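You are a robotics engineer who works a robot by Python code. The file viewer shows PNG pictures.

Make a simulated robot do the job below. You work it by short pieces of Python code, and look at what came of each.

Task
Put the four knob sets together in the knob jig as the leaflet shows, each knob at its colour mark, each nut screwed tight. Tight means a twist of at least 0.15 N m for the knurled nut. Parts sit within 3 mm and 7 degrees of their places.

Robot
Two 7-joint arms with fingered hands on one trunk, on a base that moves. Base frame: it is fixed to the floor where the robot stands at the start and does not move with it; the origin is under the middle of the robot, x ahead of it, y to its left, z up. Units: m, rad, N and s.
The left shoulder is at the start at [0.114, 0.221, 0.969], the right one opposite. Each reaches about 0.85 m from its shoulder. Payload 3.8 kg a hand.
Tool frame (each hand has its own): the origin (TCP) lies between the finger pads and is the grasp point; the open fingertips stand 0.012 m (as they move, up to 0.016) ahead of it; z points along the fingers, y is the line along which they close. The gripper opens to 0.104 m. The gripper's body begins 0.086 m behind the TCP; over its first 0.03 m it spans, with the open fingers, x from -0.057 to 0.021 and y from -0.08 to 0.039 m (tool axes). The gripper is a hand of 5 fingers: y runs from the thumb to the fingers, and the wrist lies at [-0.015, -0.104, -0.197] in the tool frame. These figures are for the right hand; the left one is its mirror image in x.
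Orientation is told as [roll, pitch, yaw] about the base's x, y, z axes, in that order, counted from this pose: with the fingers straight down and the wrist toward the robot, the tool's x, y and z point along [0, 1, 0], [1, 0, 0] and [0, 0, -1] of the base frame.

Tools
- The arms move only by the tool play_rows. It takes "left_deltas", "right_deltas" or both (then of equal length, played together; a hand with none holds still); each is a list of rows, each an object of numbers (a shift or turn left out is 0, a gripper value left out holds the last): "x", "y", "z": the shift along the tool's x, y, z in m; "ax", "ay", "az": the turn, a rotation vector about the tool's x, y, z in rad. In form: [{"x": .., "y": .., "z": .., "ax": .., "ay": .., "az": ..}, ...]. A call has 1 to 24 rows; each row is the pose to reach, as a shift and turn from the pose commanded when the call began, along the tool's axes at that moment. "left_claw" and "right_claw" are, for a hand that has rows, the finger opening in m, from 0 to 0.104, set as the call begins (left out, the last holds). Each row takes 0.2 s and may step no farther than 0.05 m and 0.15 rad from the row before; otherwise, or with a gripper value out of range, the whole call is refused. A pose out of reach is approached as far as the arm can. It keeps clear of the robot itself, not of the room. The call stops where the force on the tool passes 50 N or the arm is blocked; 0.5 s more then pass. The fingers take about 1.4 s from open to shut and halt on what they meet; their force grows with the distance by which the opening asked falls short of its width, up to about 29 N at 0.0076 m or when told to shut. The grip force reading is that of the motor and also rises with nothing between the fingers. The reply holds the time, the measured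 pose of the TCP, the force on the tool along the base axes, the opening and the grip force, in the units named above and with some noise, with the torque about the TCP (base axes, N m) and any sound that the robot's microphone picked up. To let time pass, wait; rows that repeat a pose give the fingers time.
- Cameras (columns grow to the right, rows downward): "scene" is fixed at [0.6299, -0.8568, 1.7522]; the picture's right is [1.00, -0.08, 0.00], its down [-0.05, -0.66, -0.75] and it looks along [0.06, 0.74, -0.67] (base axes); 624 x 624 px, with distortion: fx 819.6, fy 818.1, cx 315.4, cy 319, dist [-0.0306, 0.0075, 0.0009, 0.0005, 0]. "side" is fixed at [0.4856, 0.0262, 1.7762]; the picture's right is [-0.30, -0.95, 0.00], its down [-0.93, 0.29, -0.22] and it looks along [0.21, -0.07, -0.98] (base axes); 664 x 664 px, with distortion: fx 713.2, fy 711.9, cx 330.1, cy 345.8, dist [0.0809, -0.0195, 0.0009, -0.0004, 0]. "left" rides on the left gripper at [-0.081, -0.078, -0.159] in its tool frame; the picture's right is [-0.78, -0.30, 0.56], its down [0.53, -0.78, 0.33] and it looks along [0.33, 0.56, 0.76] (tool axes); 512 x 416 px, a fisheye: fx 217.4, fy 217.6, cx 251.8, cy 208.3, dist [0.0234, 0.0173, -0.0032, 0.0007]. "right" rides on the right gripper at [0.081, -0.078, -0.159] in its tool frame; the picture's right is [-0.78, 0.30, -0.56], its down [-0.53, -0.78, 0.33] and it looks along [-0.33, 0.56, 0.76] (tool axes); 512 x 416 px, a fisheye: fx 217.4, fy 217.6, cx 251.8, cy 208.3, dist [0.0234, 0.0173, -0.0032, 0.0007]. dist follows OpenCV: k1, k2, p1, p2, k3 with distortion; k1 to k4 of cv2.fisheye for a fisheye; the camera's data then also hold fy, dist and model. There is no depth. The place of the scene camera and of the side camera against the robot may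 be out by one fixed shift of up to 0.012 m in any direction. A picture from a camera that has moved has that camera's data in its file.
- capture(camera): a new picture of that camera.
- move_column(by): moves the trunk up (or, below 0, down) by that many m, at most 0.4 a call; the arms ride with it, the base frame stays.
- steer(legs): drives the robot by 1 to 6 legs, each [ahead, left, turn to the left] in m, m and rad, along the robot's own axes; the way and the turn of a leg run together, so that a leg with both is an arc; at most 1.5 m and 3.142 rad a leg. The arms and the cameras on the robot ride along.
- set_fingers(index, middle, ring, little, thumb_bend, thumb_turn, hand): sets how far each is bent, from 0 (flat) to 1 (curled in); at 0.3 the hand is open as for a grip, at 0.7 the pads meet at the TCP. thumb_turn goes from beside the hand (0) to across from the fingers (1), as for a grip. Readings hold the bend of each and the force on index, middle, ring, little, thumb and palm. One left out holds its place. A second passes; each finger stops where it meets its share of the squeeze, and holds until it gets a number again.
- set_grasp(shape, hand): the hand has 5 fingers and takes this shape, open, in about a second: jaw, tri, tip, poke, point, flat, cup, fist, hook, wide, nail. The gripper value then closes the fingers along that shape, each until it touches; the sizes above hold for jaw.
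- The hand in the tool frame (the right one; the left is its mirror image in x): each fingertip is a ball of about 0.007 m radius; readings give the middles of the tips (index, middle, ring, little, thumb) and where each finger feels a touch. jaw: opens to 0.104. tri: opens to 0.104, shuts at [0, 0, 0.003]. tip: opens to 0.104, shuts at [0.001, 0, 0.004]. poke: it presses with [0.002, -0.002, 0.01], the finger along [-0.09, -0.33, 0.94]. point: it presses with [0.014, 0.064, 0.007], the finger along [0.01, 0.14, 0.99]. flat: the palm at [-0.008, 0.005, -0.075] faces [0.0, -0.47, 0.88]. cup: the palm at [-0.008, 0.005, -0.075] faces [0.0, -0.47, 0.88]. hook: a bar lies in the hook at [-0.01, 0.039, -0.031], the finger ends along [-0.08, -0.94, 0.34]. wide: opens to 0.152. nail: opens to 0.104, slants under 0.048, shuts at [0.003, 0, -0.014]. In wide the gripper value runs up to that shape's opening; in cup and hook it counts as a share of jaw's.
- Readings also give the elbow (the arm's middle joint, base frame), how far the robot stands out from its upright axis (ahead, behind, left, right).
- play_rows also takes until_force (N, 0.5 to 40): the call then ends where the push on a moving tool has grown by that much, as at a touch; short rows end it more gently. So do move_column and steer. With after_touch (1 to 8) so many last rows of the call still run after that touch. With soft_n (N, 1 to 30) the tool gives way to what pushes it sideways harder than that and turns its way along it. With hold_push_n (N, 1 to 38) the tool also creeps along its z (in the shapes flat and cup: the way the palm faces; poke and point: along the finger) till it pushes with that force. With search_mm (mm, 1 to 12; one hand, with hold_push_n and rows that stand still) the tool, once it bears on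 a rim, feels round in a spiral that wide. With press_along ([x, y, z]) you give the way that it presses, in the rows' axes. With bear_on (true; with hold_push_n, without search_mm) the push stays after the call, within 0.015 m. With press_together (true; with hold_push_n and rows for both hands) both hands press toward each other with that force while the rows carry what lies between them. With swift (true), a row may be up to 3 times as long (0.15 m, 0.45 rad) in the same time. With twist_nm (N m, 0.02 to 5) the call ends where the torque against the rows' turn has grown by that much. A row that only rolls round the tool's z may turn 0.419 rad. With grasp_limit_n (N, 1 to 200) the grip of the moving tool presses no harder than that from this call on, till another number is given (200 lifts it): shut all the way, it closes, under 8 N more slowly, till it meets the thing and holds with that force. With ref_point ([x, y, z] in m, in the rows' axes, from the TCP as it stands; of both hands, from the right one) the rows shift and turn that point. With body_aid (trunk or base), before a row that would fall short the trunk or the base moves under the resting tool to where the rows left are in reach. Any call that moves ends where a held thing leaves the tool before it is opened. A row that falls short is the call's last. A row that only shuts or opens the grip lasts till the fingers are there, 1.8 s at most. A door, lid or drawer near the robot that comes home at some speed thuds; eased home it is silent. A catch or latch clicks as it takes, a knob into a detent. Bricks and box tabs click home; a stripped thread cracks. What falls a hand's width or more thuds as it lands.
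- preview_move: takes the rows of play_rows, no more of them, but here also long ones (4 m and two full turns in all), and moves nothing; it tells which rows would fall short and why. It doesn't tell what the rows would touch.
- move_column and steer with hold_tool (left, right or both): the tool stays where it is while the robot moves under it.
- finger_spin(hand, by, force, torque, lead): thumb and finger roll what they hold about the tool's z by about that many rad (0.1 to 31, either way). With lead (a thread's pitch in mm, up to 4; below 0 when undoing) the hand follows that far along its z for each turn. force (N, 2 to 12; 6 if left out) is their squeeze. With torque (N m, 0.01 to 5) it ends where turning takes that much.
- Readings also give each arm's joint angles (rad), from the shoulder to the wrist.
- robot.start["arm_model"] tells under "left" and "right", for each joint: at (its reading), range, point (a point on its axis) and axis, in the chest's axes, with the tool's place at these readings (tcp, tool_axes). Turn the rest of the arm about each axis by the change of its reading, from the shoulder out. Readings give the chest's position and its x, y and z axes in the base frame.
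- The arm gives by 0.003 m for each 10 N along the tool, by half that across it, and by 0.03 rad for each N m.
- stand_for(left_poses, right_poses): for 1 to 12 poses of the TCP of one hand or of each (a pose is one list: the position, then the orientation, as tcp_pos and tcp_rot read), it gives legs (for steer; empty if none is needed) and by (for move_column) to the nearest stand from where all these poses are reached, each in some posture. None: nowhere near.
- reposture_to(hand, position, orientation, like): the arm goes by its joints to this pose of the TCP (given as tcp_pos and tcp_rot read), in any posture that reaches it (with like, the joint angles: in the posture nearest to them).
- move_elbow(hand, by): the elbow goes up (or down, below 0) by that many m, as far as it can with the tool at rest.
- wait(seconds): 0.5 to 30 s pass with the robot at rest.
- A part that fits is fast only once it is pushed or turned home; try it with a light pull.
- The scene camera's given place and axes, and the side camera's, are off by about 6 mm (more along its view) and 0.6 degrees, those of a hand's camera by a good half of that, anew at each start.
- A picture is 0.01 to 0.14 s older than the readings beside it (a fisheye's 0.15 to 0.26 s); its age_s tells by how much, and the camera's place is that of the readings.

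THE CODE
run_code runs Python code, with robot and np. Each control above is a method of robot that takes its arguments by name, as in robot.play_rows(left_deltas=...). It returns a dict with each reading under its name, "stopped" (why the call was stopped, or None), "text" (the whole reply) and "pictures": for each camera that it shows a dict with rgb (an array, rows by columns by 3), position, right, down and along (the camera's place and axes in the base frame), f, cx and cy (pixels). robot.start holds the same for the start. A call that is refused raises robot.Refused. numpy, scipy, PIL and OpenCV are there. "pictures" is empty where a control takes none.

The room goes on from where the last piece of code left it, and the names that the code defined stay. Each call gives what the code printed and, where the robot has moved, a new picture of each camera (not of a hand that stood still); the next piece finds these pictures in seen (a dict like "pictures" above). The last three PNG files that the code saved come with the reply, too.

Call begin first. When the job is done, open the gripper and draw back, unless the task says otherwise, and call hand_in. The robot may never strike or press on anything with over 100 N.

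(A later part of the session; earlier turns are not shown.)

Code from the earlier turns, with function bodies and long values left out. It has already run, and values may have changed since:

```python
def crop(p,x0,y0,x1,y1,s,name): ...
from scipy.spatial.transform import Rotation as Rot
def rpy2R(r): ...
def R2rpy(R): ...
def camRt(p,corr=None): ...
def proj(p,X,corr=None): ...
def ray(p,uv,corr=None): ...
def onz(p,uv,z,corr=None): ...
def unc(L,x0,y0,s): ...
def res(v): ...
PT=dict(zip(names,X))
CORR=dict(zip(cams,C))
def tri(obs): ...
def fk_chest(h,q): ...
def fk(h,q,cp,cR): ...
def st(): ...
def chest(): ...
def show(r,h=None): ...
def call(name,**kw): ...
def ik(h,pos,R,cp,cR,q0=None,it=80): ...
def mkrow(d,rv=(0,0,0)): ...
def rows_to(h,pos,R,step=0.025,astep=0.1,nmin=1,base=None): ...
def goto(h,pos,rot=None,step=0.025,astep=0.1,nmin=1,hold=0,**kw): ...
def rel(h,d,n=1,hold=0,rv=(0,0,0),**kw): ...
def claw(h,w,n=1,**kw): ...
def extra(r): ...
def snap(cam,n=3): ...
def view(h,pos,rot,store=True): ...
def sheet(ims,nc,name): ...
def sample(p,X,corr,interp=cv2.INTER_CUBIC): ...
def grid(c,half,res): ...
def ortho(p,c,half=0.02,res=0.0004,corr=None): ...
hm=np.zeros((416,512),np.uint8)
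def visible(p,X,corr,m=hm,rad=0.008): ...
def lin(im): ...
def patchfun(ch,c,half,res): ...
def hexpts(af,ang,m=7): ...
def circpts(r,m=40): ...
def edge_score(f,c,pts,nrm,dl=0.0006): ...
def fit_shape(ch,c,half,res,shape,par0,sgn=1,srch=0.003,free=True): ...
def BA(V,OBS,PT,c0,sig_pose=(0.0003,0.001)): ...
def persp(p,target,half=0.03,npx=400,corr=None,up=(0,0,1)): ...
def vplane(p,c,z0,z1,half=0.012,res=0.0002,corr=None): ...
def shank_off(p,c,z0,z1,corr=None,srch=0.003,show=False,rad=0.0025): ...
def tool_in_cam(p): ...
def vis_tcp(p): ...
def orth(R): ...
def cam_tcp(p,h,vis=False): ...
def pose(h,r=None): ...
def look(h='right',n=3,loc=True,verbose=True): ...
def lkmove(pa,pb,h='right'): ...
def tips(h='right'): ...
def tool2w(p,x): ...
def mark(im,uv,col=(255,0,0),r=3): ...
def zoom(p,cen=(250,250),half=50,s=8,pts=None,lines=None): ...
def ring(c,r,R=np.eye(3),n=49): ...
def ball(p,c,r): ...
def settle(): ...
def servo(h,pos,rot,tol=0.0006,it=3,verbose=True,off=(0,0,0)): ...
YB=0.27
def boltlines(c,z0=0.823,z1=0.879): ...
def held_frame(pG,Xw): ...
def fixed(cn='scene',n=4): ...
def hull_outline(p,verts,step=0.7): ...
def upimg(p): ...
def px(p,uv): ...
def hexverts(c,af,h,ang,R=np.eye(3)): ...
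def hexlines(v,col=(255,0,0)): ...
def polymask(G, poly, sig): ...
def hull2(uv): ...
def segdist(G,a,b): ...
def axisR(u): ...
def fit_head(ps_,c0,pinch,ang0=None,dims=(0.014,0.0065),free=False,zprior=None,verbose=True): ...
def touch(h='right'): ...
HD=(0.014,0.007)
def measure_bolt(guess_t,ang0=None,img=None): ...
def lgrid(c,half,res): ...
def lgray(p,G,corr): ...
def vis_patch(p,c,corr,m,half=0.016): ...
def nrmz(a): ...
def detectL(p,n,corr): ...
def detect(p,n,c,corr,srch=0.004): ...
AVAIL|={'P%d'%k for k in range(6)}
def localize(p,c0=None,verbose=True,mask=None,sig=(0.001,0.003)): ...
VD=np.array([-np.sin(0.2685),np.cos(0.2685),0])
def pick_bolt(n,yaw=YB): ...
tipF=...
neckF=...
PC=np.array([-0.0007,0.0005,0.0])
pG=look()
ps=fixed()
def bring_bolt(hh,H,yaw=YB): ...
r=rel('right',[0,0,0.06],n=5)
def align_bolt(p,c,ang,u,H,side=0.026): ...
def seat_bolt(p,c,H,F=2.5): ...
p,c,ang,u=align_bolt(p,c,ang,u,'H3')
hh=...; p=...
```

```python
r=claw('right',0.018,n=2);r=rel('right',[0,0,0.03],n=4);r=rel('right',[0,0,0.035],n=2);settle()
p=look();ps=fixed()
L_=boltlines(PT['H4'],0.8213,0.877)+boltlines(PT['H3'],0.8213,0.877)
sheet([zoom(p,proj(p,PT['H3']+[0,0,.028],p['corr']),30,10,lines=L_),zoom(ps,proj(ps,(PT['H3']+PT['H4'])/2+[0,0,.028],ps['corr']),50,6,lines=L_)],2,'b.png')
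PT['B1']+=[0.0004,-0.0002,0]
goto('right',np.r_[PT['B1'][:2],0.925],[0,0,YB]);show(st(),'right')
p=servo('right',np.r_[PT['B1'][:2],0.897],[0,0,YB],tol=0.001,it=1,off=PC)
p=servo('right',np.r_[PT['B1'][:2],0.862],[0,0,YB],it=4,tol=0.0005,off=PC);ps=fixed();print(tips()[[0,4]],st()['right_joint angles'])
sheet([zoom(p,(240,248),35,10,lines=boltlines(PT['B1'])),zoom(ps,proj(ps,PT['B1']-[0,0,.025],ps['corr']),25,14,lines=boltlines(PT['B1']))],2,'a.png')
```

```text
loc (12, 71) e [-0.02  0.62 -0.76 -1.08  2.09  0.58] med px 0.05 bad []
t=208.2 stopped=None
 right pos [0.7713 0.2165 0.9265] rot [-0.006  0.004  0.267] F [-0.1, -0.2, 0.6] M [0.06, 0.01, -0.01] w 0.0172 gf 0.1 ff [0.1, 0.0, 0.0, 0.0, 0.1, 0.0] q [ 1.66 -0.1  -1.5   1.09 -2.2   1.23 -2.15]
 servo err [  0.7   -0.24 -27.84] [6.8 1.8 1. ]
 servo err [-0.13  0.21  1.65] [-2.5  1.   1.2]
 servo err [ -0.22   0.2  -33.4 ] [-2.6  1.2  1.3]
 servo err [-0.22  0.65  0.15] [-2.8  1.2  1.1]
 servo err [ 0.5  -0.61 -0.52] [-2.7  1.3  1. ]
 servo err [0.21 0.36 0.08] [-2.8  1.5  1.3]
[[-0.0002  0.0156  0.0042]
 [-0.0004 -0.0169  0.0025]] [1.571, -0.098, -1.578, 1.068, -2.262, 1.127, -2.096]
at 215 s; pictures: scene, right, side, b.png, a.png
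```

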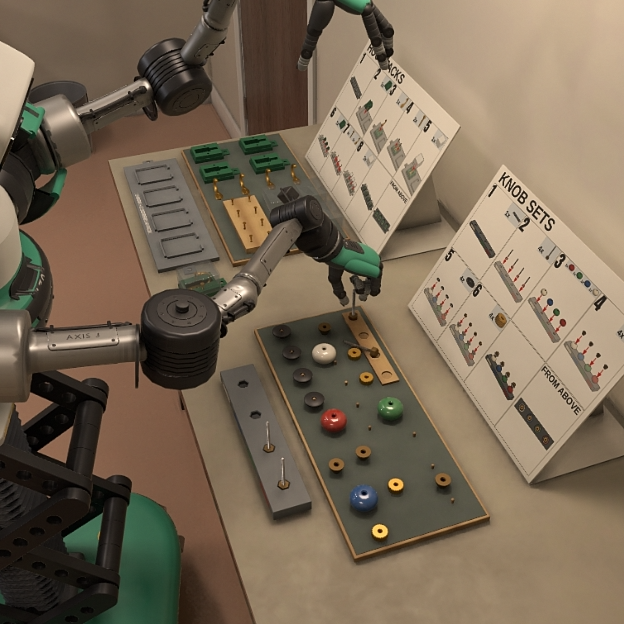

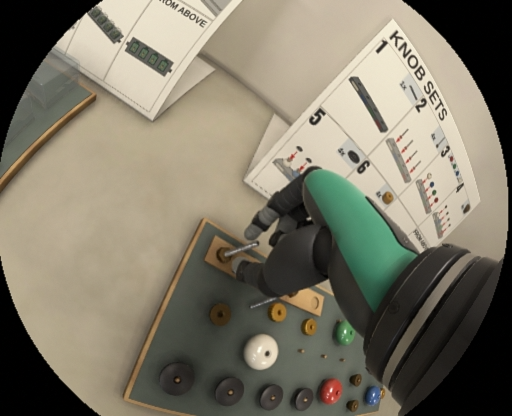

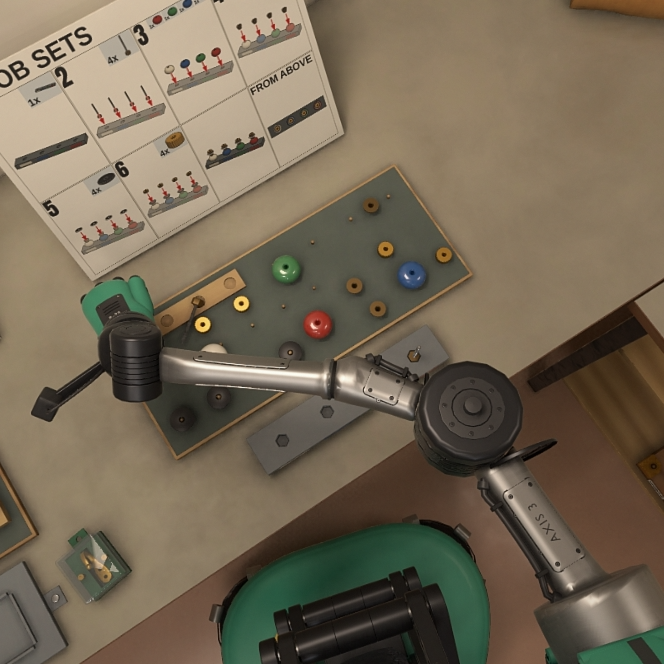

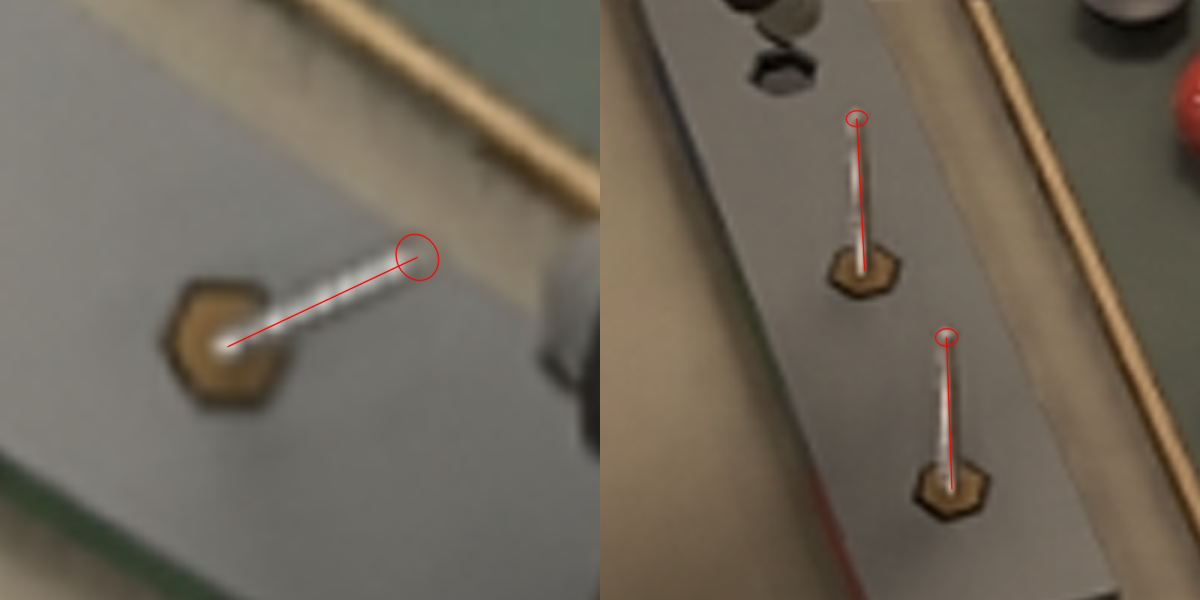

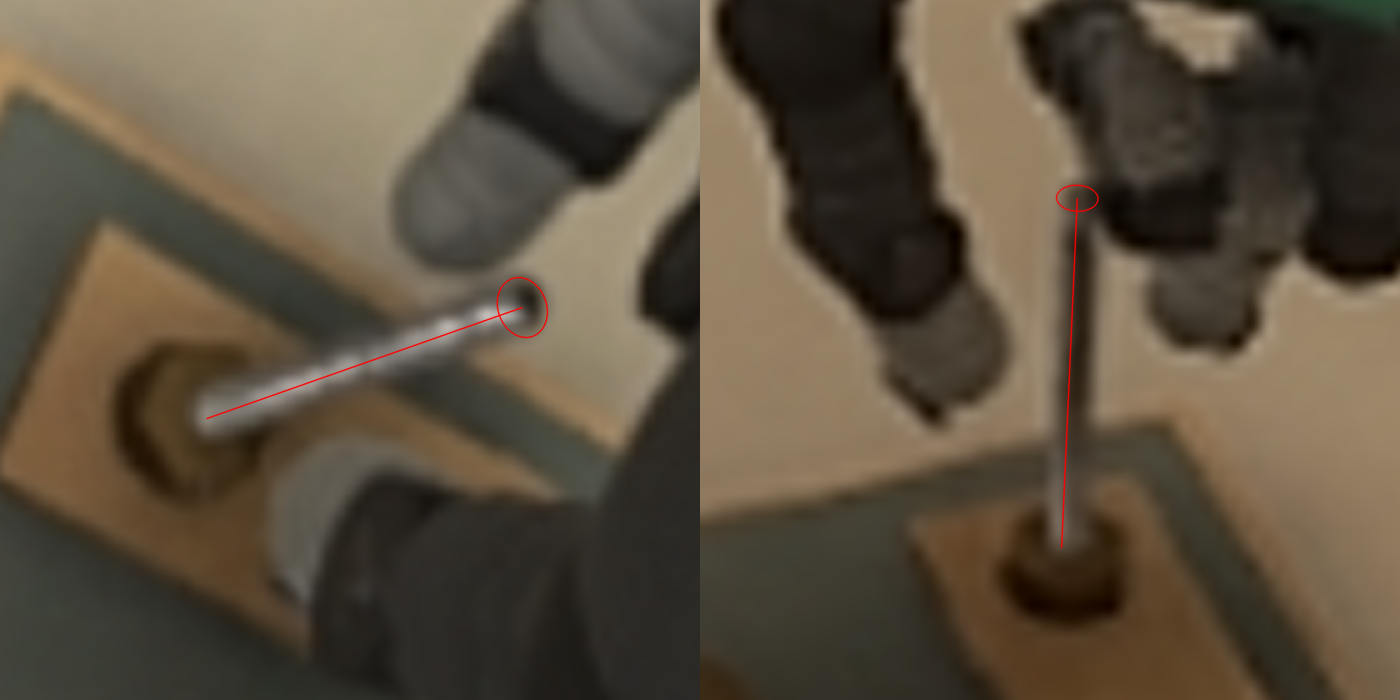

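```python
def soft_close(F=3.5):
    r=claw('right',0.003,n=3,grasp_limit_n=F);r=settle();print(r['right_finger forces'],touch())
    r=claw('right',0.0,n=2,grasp_limit_n=F);r=settle();print(r['right_finger forces'],touch(),tips()[[0,4]].ravel())
    return min(r['right_finger forces'][0],r['right_finger forces'][4])>1.5
if soft_close():
    pG=look();hh=held_frame(pG,np.r_[PT['B1'][:2],0.8238]);print(hh)
    r=rel('right',[0,0,0.012],n=4);r=rel('right',[0,0,0.06],n=5);print(r['right_finger forces'],r['right_force'])
    AVAIL.discard('H2')
    p,c,ang,u=bring_bolt(hh+[-.001,-.002,0],'H2')
```

```text
[2.2, 0.0, 0.0, 0.1, 2.0, 0.1] right_touch: [[0.0022, 0.0017, 0.0041], -, -, -, [0.0023, -0.0031, 0.0024]]
[3.1, 0.1, 0.0, 0.0, 2.8, 0.0] right_touch: [[0.002, 0.0014, 0.0029], -, -, -, [0.0021, -0.0026, 0.0038]] [ 0.0023  0.0064  0.0043  0.0001 -0.0087  0.0037]
loc (6, 45) e [-0.47  0.39  0.63  0.61 -0.84  0.44] med px 0.04 bad []
[-0.0005  0.0006  0.0384]
[2.7, 0.0, 0.1, 0.0, 2.8, 0.0] [0.2, 1.0, 0.3]
[2.2, 0.0, 0.0, 0.0, 2.6, 0.1]
head [589.16  23.15 838.39] ang-0.792 deg -4.4 [] rms 4.4
  in hand [ 0.14 -2.63 38.85] tilt deg [5.1 0.3] right_touch: [[0.0032, 0.0003, 0.0041], -, -, -, [0.0015, -0.0034, 0.0028]] [2.2, 0.0, 0.0, 0.0, 2.6, 0.1]
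at 226 s; pictures: scene, right, side, a.png
```

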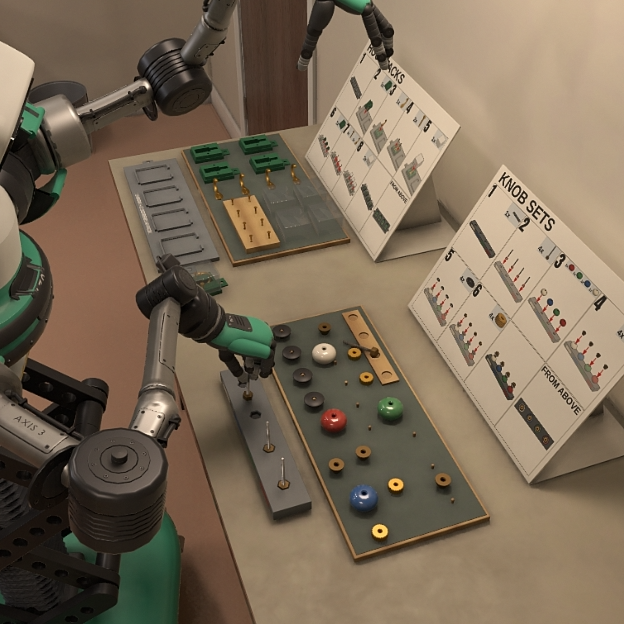

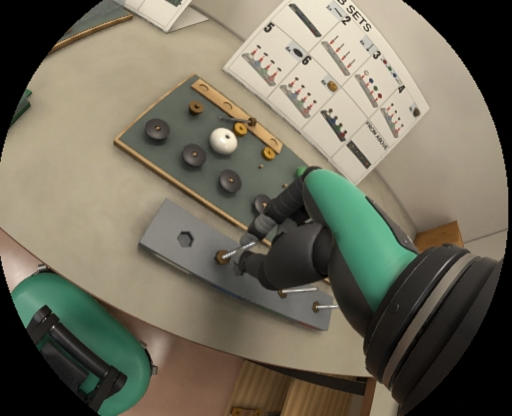

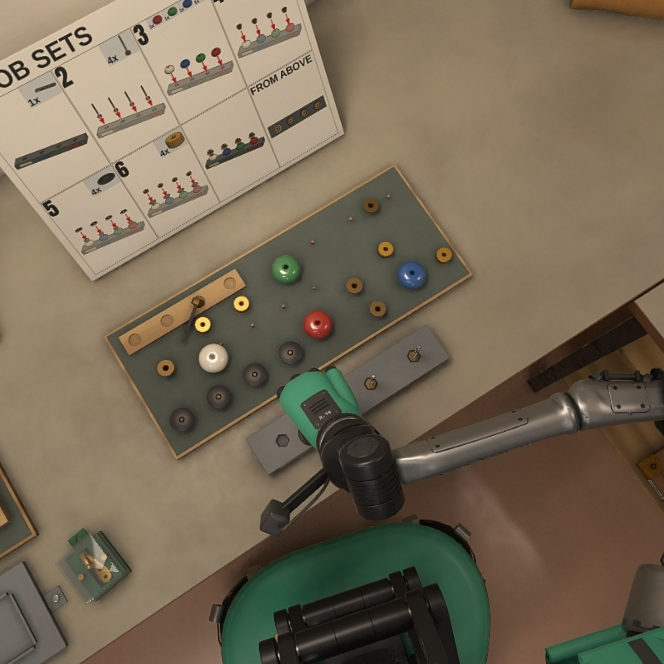

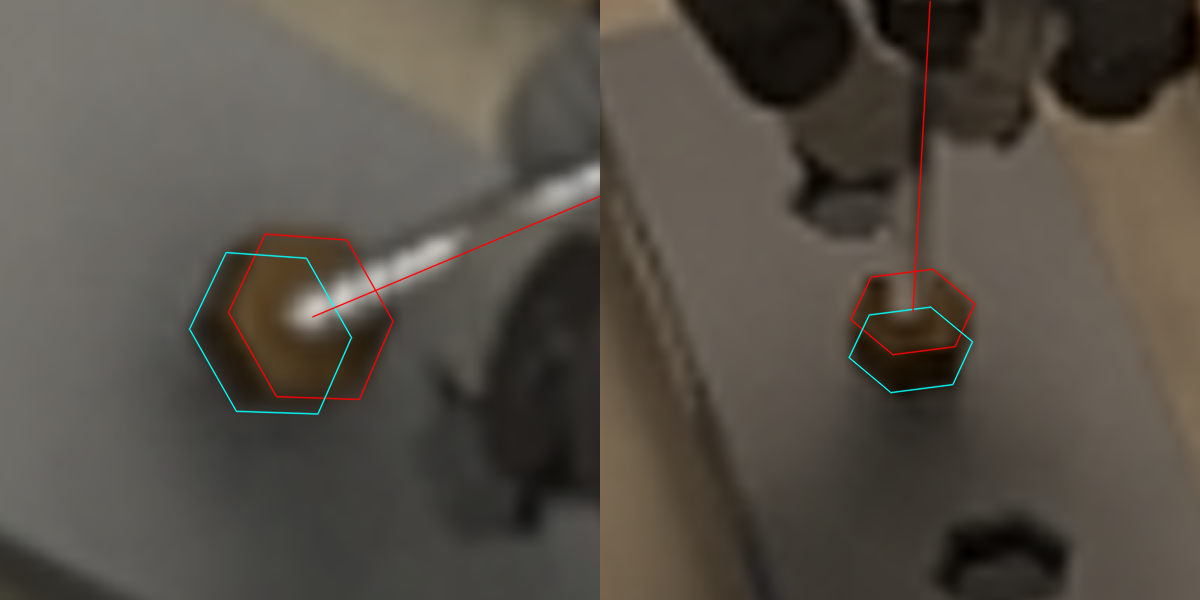

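```python
PINCH=np.array([0.0015,-0.0003,0.002])
pin=tool2w(p,PINCH);u=(pin-c)/np.linalg.norm(pin-c);print(np.degrees(u[:2]))
p,c,ang,u=align_bolt(p,c,ang,u,'H2')
if abs(ang-.792)<0.08 and np.abs(u[:2]).max()<0.05: p,hh=seat_bolt(p,c,'H2',F=2)
```

```text
[2.9303 3.3701]
[ 0.0369 -0.0631  0.344 ]
head [591.55  19.74 836.64] ang-0.792 deg 0.6 [] rms 5.1
  in hand [-0.06 -2.69 38.96] tilt deg [0.3 0.3] right_touch: [[0.003, 0.0013, 0.0042], -, -, -, [0.0025, -0.0031, 0.0025]] [2.2, 0.1, 0.0, 0.0, 2.5, 0.0]
 servo err [  7.8  -24.53  -5.91] [0.1 0.2 0.6]
 servo err [-1.64 -0.33  0.16] [ 0.3 -0.2  0.2]
 servo err [0.97 0.34 0.04] [0.3 0.1 0.4]
 servo err [-0.31 -0.46 -0.97] [ 0.2 -0.5 -0.3]
 servo err [-0.05  0.28  0.49] [0.2 0.4 0.5]
stopped in row 12 (right hand): the force on the tool changed by as much as was asked; the commanded pose now lies on the row's line, as far along as the tool got [0.0, -0.4, 0.4]
loc (4, 70) e [-1.32  0.73 -0.13 -0.43 -0.46  0.41] med px 0.04 bad []
off [-0.0311 -0.4324  1.0851] [-0.6, 0.3, 0.1] right_touch: [[0.0029, 0.0006, 0.0038], -, -, -, [0.0021, -0.0025, 0.003]] [2.2, 0.1, 0.0, 0.0, 2.2, 0.1]
at 236 s; pictures: scene, right, side, a.png
```

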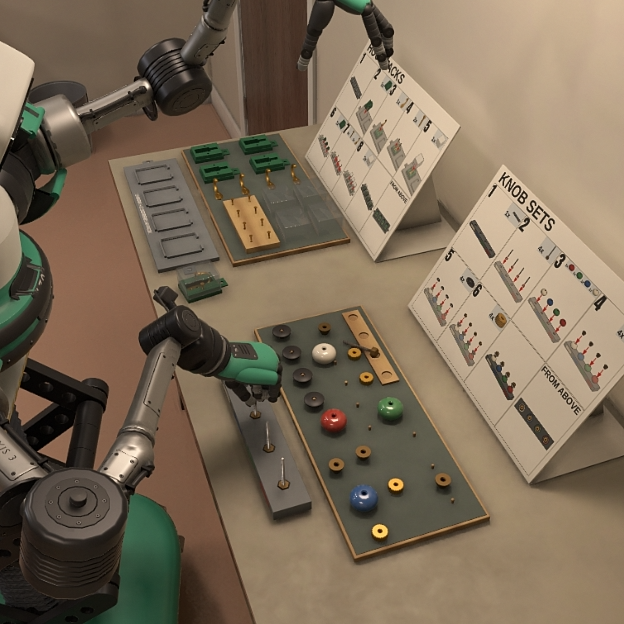

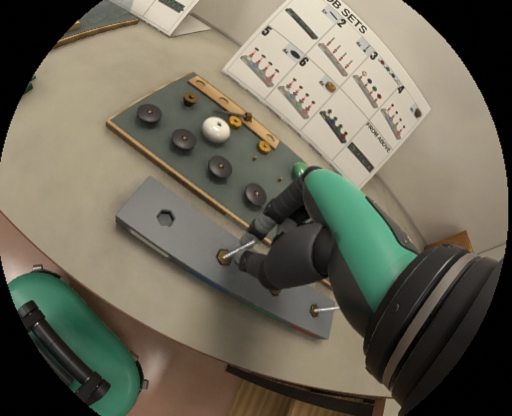

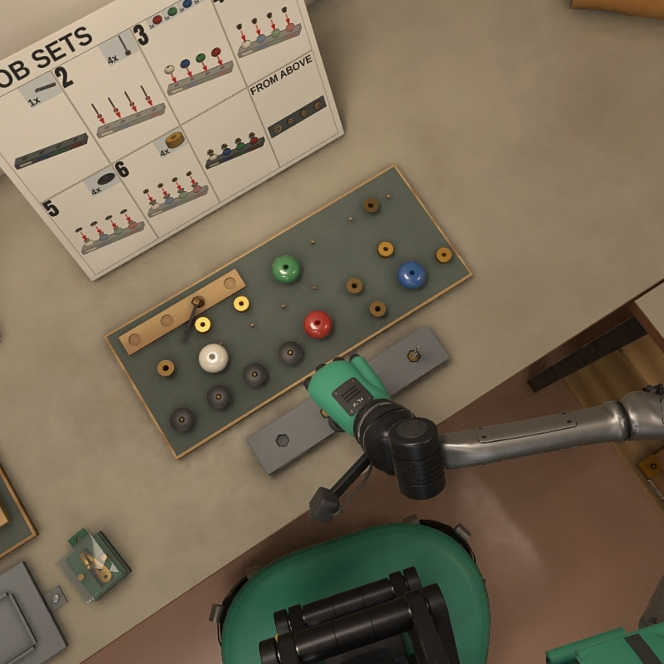

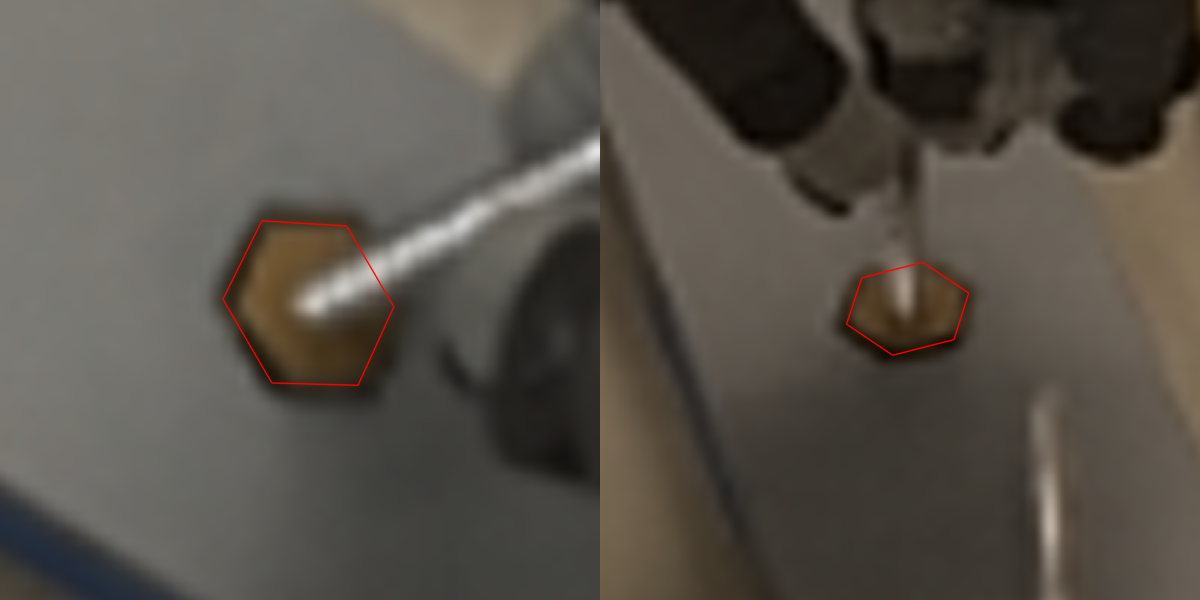

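```python
r=claw('right',0.018,n=2);r=rel('right',[0,0,0.03],n=4);r=rel('right',[0,0,0.035],n=2)
FV=[]
for pos,rot in (([0.78,0.02,0.90],[0,0,0.3]),([0.80,0.10,0.875],[0,0,0.0]),([0.73,0.16,0.885],[0,0,0.1])):
    goto('right',pos,rot);settle();FV.append(look())
FV.append(fixed());FV.append(None)
ims=[zoom(q,proj(q,(tipF+neckF)/2,q['corr']),40 if q['cam']=='right' else 28,7 if q['cam']=='right' else 10,pts=[tipF,neckF]) for q in FV[:4]]
sheet(ims,2,'a.png')
```

```text
loc (14, 60) e [-0.37 -0.66  1.34  0.04 -0.89 -0.08] med px 0.04 bad ['Kg']
loc (9, 57) e [-0.46  0.57  0.52  0.16 -0.32  1.17] med px 0.04 bad []
loc (5, 60) e [-0.29 -0.04  0.33  0.55 -0.01  0.49] med px 0.03 bad []
at 246 s; pictures: scene, right, side, a.png
```

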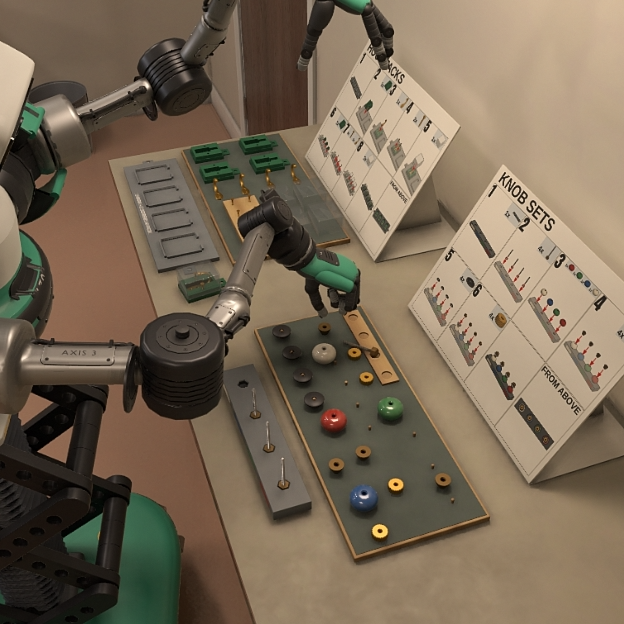

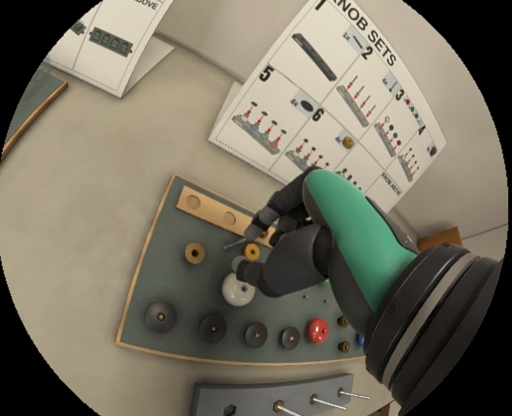

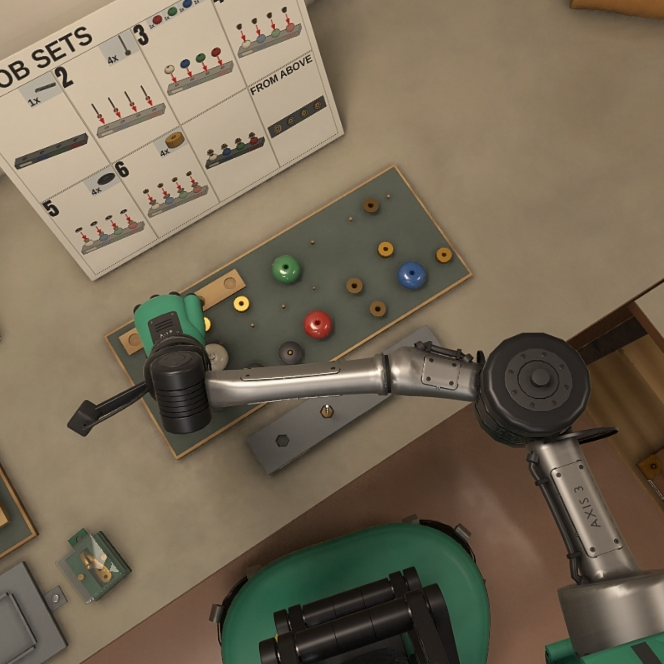

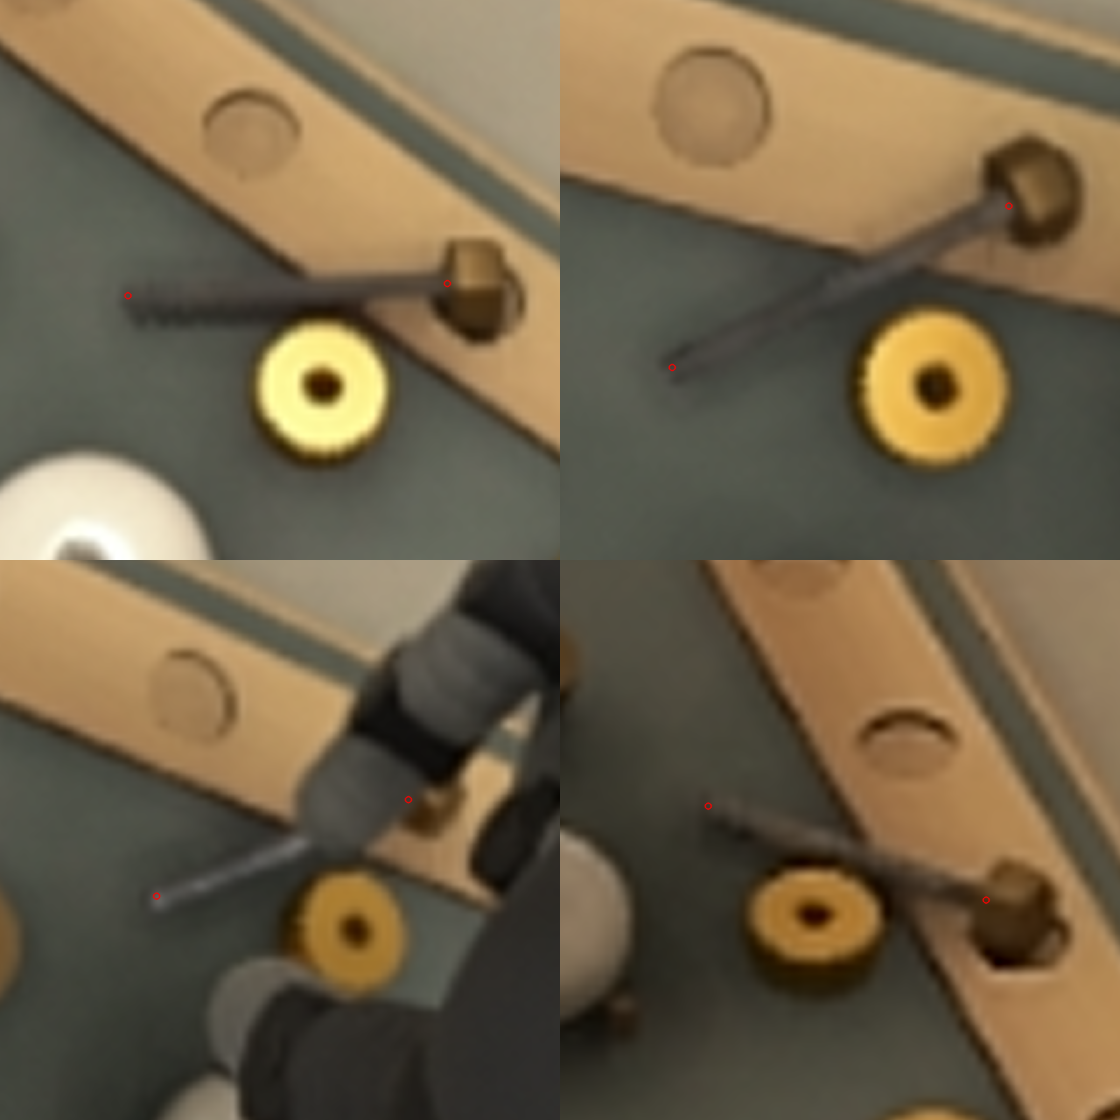

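```python
rel('right',[0,0,0.06],n=3)
goto('right',[0.70,-0.27,0.98],[0,0,0.1],step=0.03)
CL=CORR['left'].copy()
hml=np.zeros_like(hm);hml[:,:504]=hm[:,503::-1];hml[:,504:]=1
call('set_grasp',shape='tip',hand='left');claw('left',0.018)
goto('left',[0.72,0.25,1.05],[0,0,0],step=0.03)
VL=[]
for pos,rot in (([0.72,0.2,0.94],[0,0,0]),([0.76,0.12,0.92],[0,0,-0.5]),([0.66,0.14,0.93],[0,0,-0.8]),([0.72,0.12,0.93],[0.3,-0.2,-0.2]),([0.72,0.14,0.93],[-0.25,-0.3,0.1]),([0.66,0.17,0.93],[0,0,-0.3])):
    goto('left',pos,rot,step=0.03);settle();p=look('left');VL.append(p);print(np.round(st()['left_joint angles'],2),p['tcp'][0]-pos)
sheet([p['rgb'] for p in VL],3,'a.png')
```

```text
loc (16, 57) e [ 1.37  2.07 -0.55 -0.07 -1.92 -1.9 ] med px 0.10 bad []
[ 1.28  0.88 -1.04  2.02  0.83 -1.49  0.99] [0.0004 0.0025 0.0016]
loc (19, 49) e [ 0.64  0.39  0.    1.08 -2.3  -1.79] med px 0.09 bad ['S3']
[ 1.31  0.67 -1.1   1.74  1.   -1.24  0.48] [-0.0026  0.0002 -0.0005]
loc (11, 44) e [-0.66  0.49 -0.81 -2.53 -1.25 -3.32] med px 0.07 bad []
[ 1.24  0.94 -1.05  2.09  1.21 -1.18  0.26] [ 0.0012 -0.0014 -0.002 ]
loc (15, 58) e [-0.41  0.99 -1.36  0.18 -1.36 -2.81] med px 0.10 bad ['S3']
[ 1.32  0.62 -1.26  2.05  0.42 -1.62  0.96] [0.0002 0.0005 0.0007]
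loc (14, 64) e [ 0.38  2.82 -0.63  1.12 -2.61 -2.28] med px 0.07 bad ['S3']
[ 1.06  0.87 -1.04  2.2   0.38 -1.28  1.36] [ 0.0002 -0.0007 -0.0001]
loc (13, 63) e [ 0.35  0.81 -0.14 -1.08 -3.27 -2.38] med px 0.08 bad []
[ 1.21  0.98 -1.04  2.22  0.93 -1.37  0.84] [-0.0021  0.0012  0.0003]
at 268 s; pictures: scene, right, left, side, a.png
```

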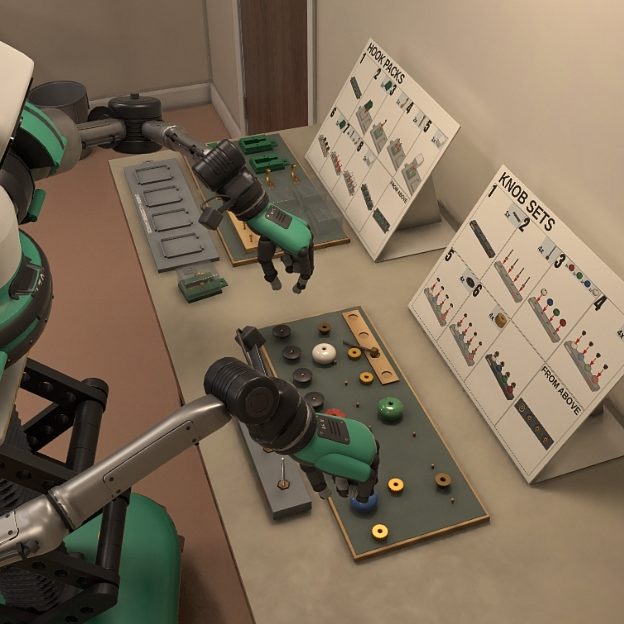

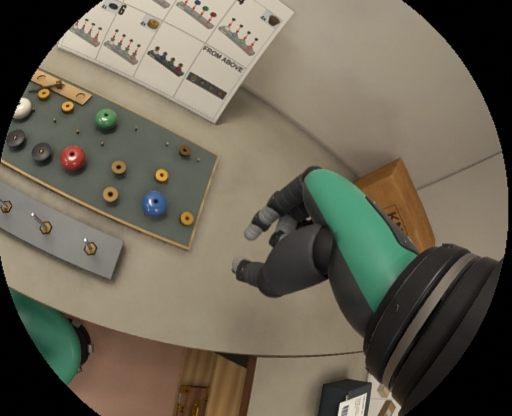

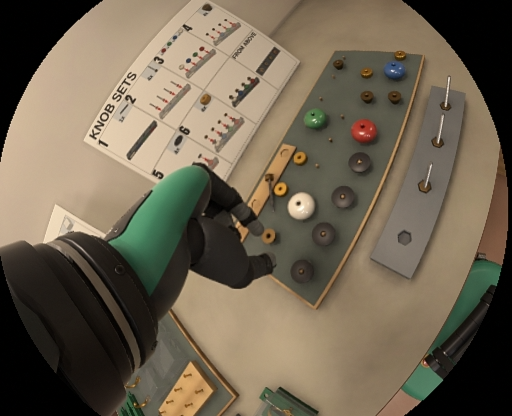

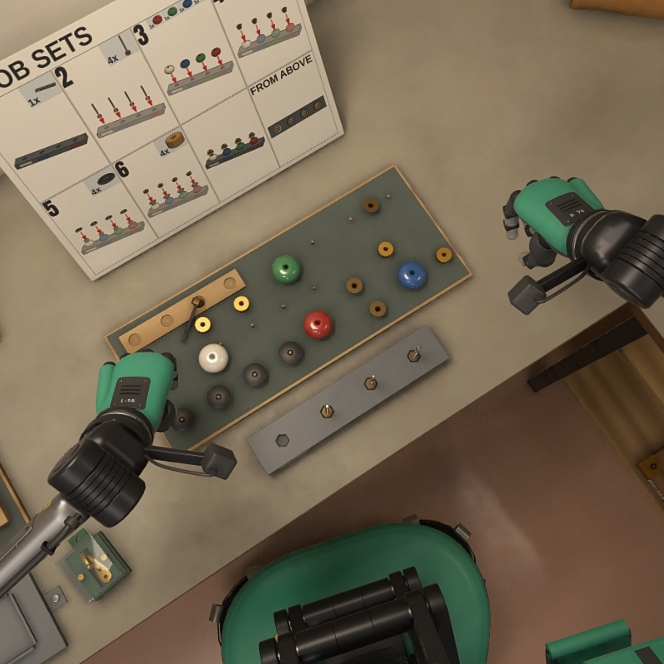

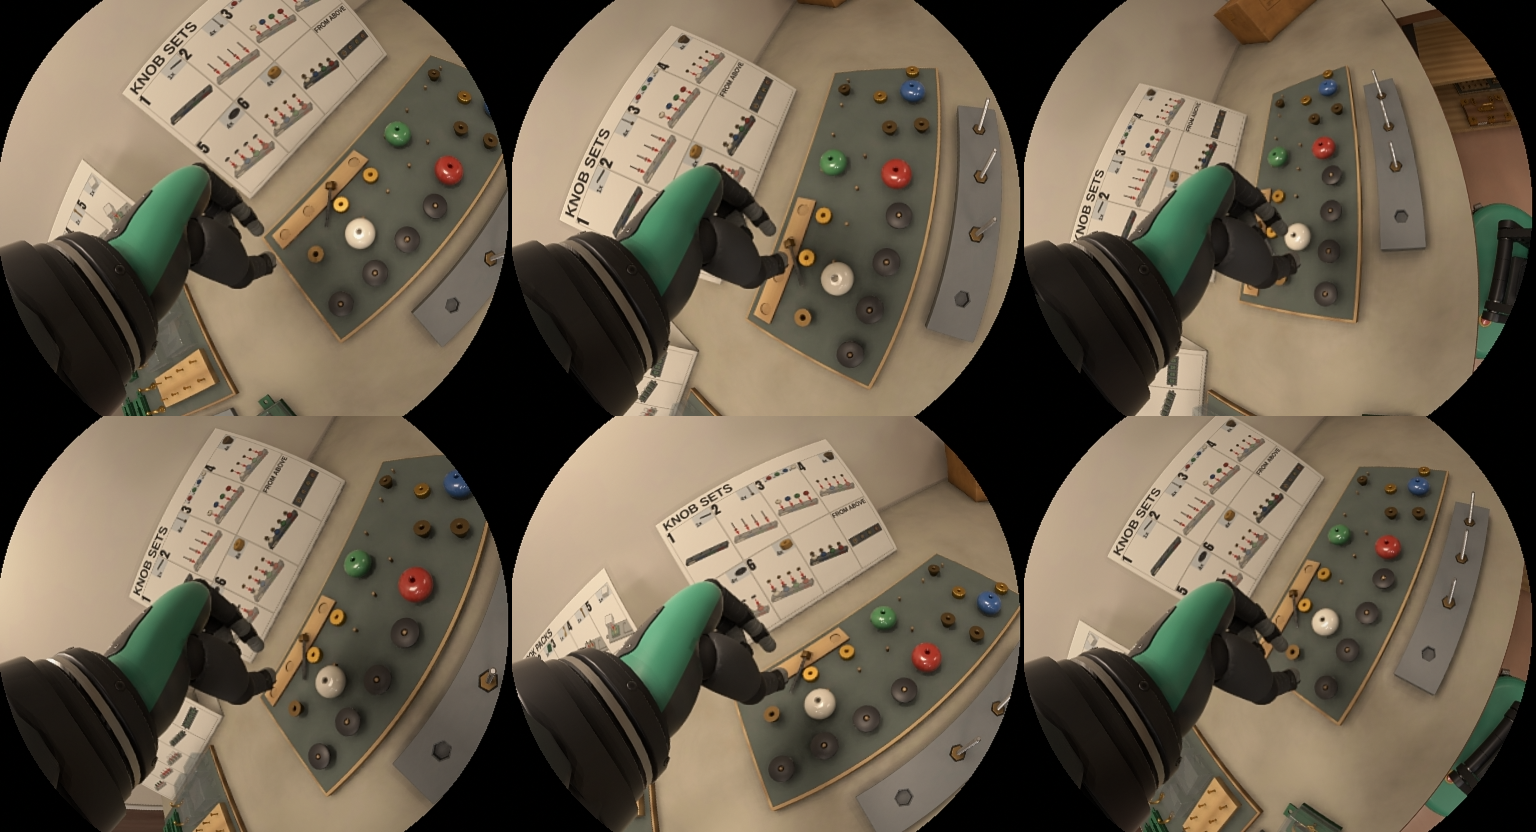

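```python
CL=np.mean([p['corr'] for p in VL],0);print(CL)
tipF=tri([(FV[0],unc((130,303),*[int(a-40) for a in proj(FV[0],(tipF+neckF)/2,FV[0]['corr'])],7),FV[0]['corr']),(FV[2],unc((155,903-560),*[int(a-40) for a in proj(FV[2],(tipF+neckF)/2,FV[2]['corr'])],7),FV[2]['corr']),(FV[3],unc((712-560,815-560),*[int(a-28) for a in proj(FV[3],(tipF+neckF)/2,FV[3]['corr'])],10),FV[3]['corr'])]);print(tipF)
uF=(tipF-neckF)/np.linalg.norm(tipF-neckF);print(uF,np.degrees(np.arctan2(uF[1],uF[0])))
def RF(u):
    a=np.cross([0,0,1],u);a/=np.linalg.norm(a);return np.c_[a,np.cross(u,a),u]
ims=[]
for roll in (None,0,np.pi/6):
    for q in (FV[0],FV[1],VL[1],FV[3]):
        L_=[] if roll is None else hexlines(hexverts(neckF,0.014,0.007,roll,RF(uF)))+[(np.array([neckF,tipF]),(255,0,0))]
        if roll is not None: L_+=[(hexverts(neckF,0.014,0.007,roll,RF(uF))[[i,i+6]],(0,255,0)) for i in range(6)]
        ims.append(zoom(q,proj(q,neckF,q['corr']),15,12,lines=L_))
sheet(ims,4,'a.png')
cp,cR=chest()
for yw in (0.7,0.93):
    q,e,m,j,el=ik('right',np.array([0.796,0.12,0.826]),rpy2R([0,0,yw]),cp,cR);print(yw,np.round(q,2),e,m,j)
for pos,rot in (([0.66,0.10,0.97],[np.pi/2,0,0]),([0.68,0.10,0.96],[np.pi/2,0,-0.5]),([0.70,0.10,0.96],[np.pi/2,0,-0.9])):
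    q,e,m,j,el=ik('right',np.array(pos),rpy2R(rot),cp,cR);print(pos,rot,np.round(q,2),e,m,j,el)
```

```text
[-0.0026  0.0036 -0.0038 -0.0004 -0.0037 -0.0013]
[0.7506 0.1541 0.815 ]
[-0.796   0.5882 -0.143 ] 143.5393844915433
0.7 [ 1.66  0.2  -1.8   1.19 -1.8   0.71 -2.71] 2.81268888867332e-16 0.28928438923555566 6
0.93 [ 1.6   0.2  -1.71  1.1  -1.59  0.72 -3.  ] 0.03699271160310917 0.0 6
[0.66, 0.1, 0.97] [1.5707963267948966, 0, 0] [ 0.43  0.6  -0.68  2.04 -2.12  0.26 -1.92] 2.8098590169201055e-16 0.4688891206947279 3 [ 0.3245 -0.3246  0.8976]
[0.68, 0.1, 0.96] [1.5707963267948966, 0, -0.5] [-0.15 -0.32 -0.35  2.13 -2.79  0.45 -2.29] 3.638709979555184e-16 0.07099242364562963 4 [ 0.1787 -0.0726  0.8635]
[0.7, 0.1, 0.96] [1.5707963267948966, 0, -0.9] [ 2.14 -0.17 -2.49  1.99 -2.79  1.72  1.06] 3.551334548421446e-16 0.07411655876971457 2 [ 0.5048 -0.1089  1.2271]
at 268 s; pictures: a.png
```

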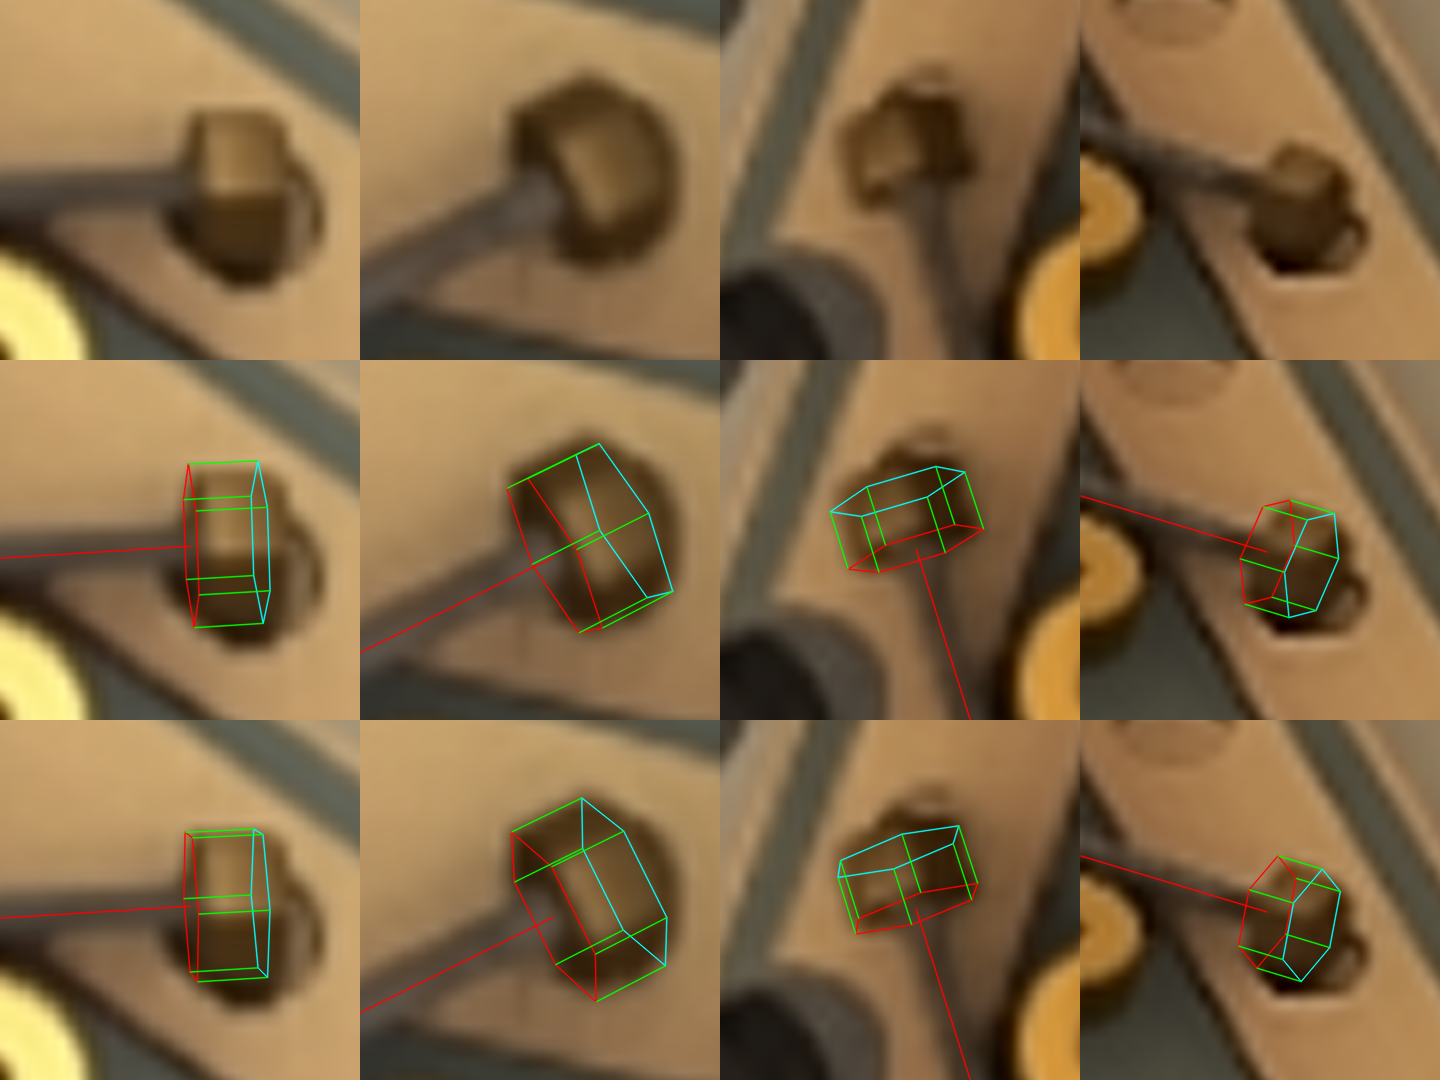

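```python
goto('left',[0.64,0.36,1.06],[0,0,-0.2],step=0.03)
HC=neckF-uF*0.004;print(HC)
goto('right',[0.76,-0.05,0.96],[0,0,0.3],step=0.03)
claw('right',0.022,n=2,grasp_limit_n=7)
YF=0.82
d,rv,n=rows_to('right',np.r_[HC[:2],0.90],rpy2R([0,0,YF]))
r=robot.preview_move(right_deltas=[mkrow(d,rv)]);print(r['text'])
d,rv,n=rows_to('right',np.r_[HC[:2],0.826],rpy2R([0,0,YF]))
r=robot.preview_move(right_deltas=[mkrow(d,rv)]);print(r['text'])
```

```text
[0.7965 0.1202 0.8233]
every row is in reach
right fingertips at the last pose, as now bent (base frame): [[0.809, 0.132, 0.898], [0.802, 0.111, 0.949], [0.811, 0.097, 0.958], [0.818, 0.089, 0.964], [0.784, 0.106, 0.899]]
every row is in reach
right fingertips at the last pose, as now bent (base frame): [[0.809, 0.132, 0.824], [0.802, 0.111, 0.875], [0.811, 0.098, 0.884], [0.818, 0.089, 0.89], [0.784, 0.106, 0.825]]
at 273 s; pictures: scene, right, left, side
```

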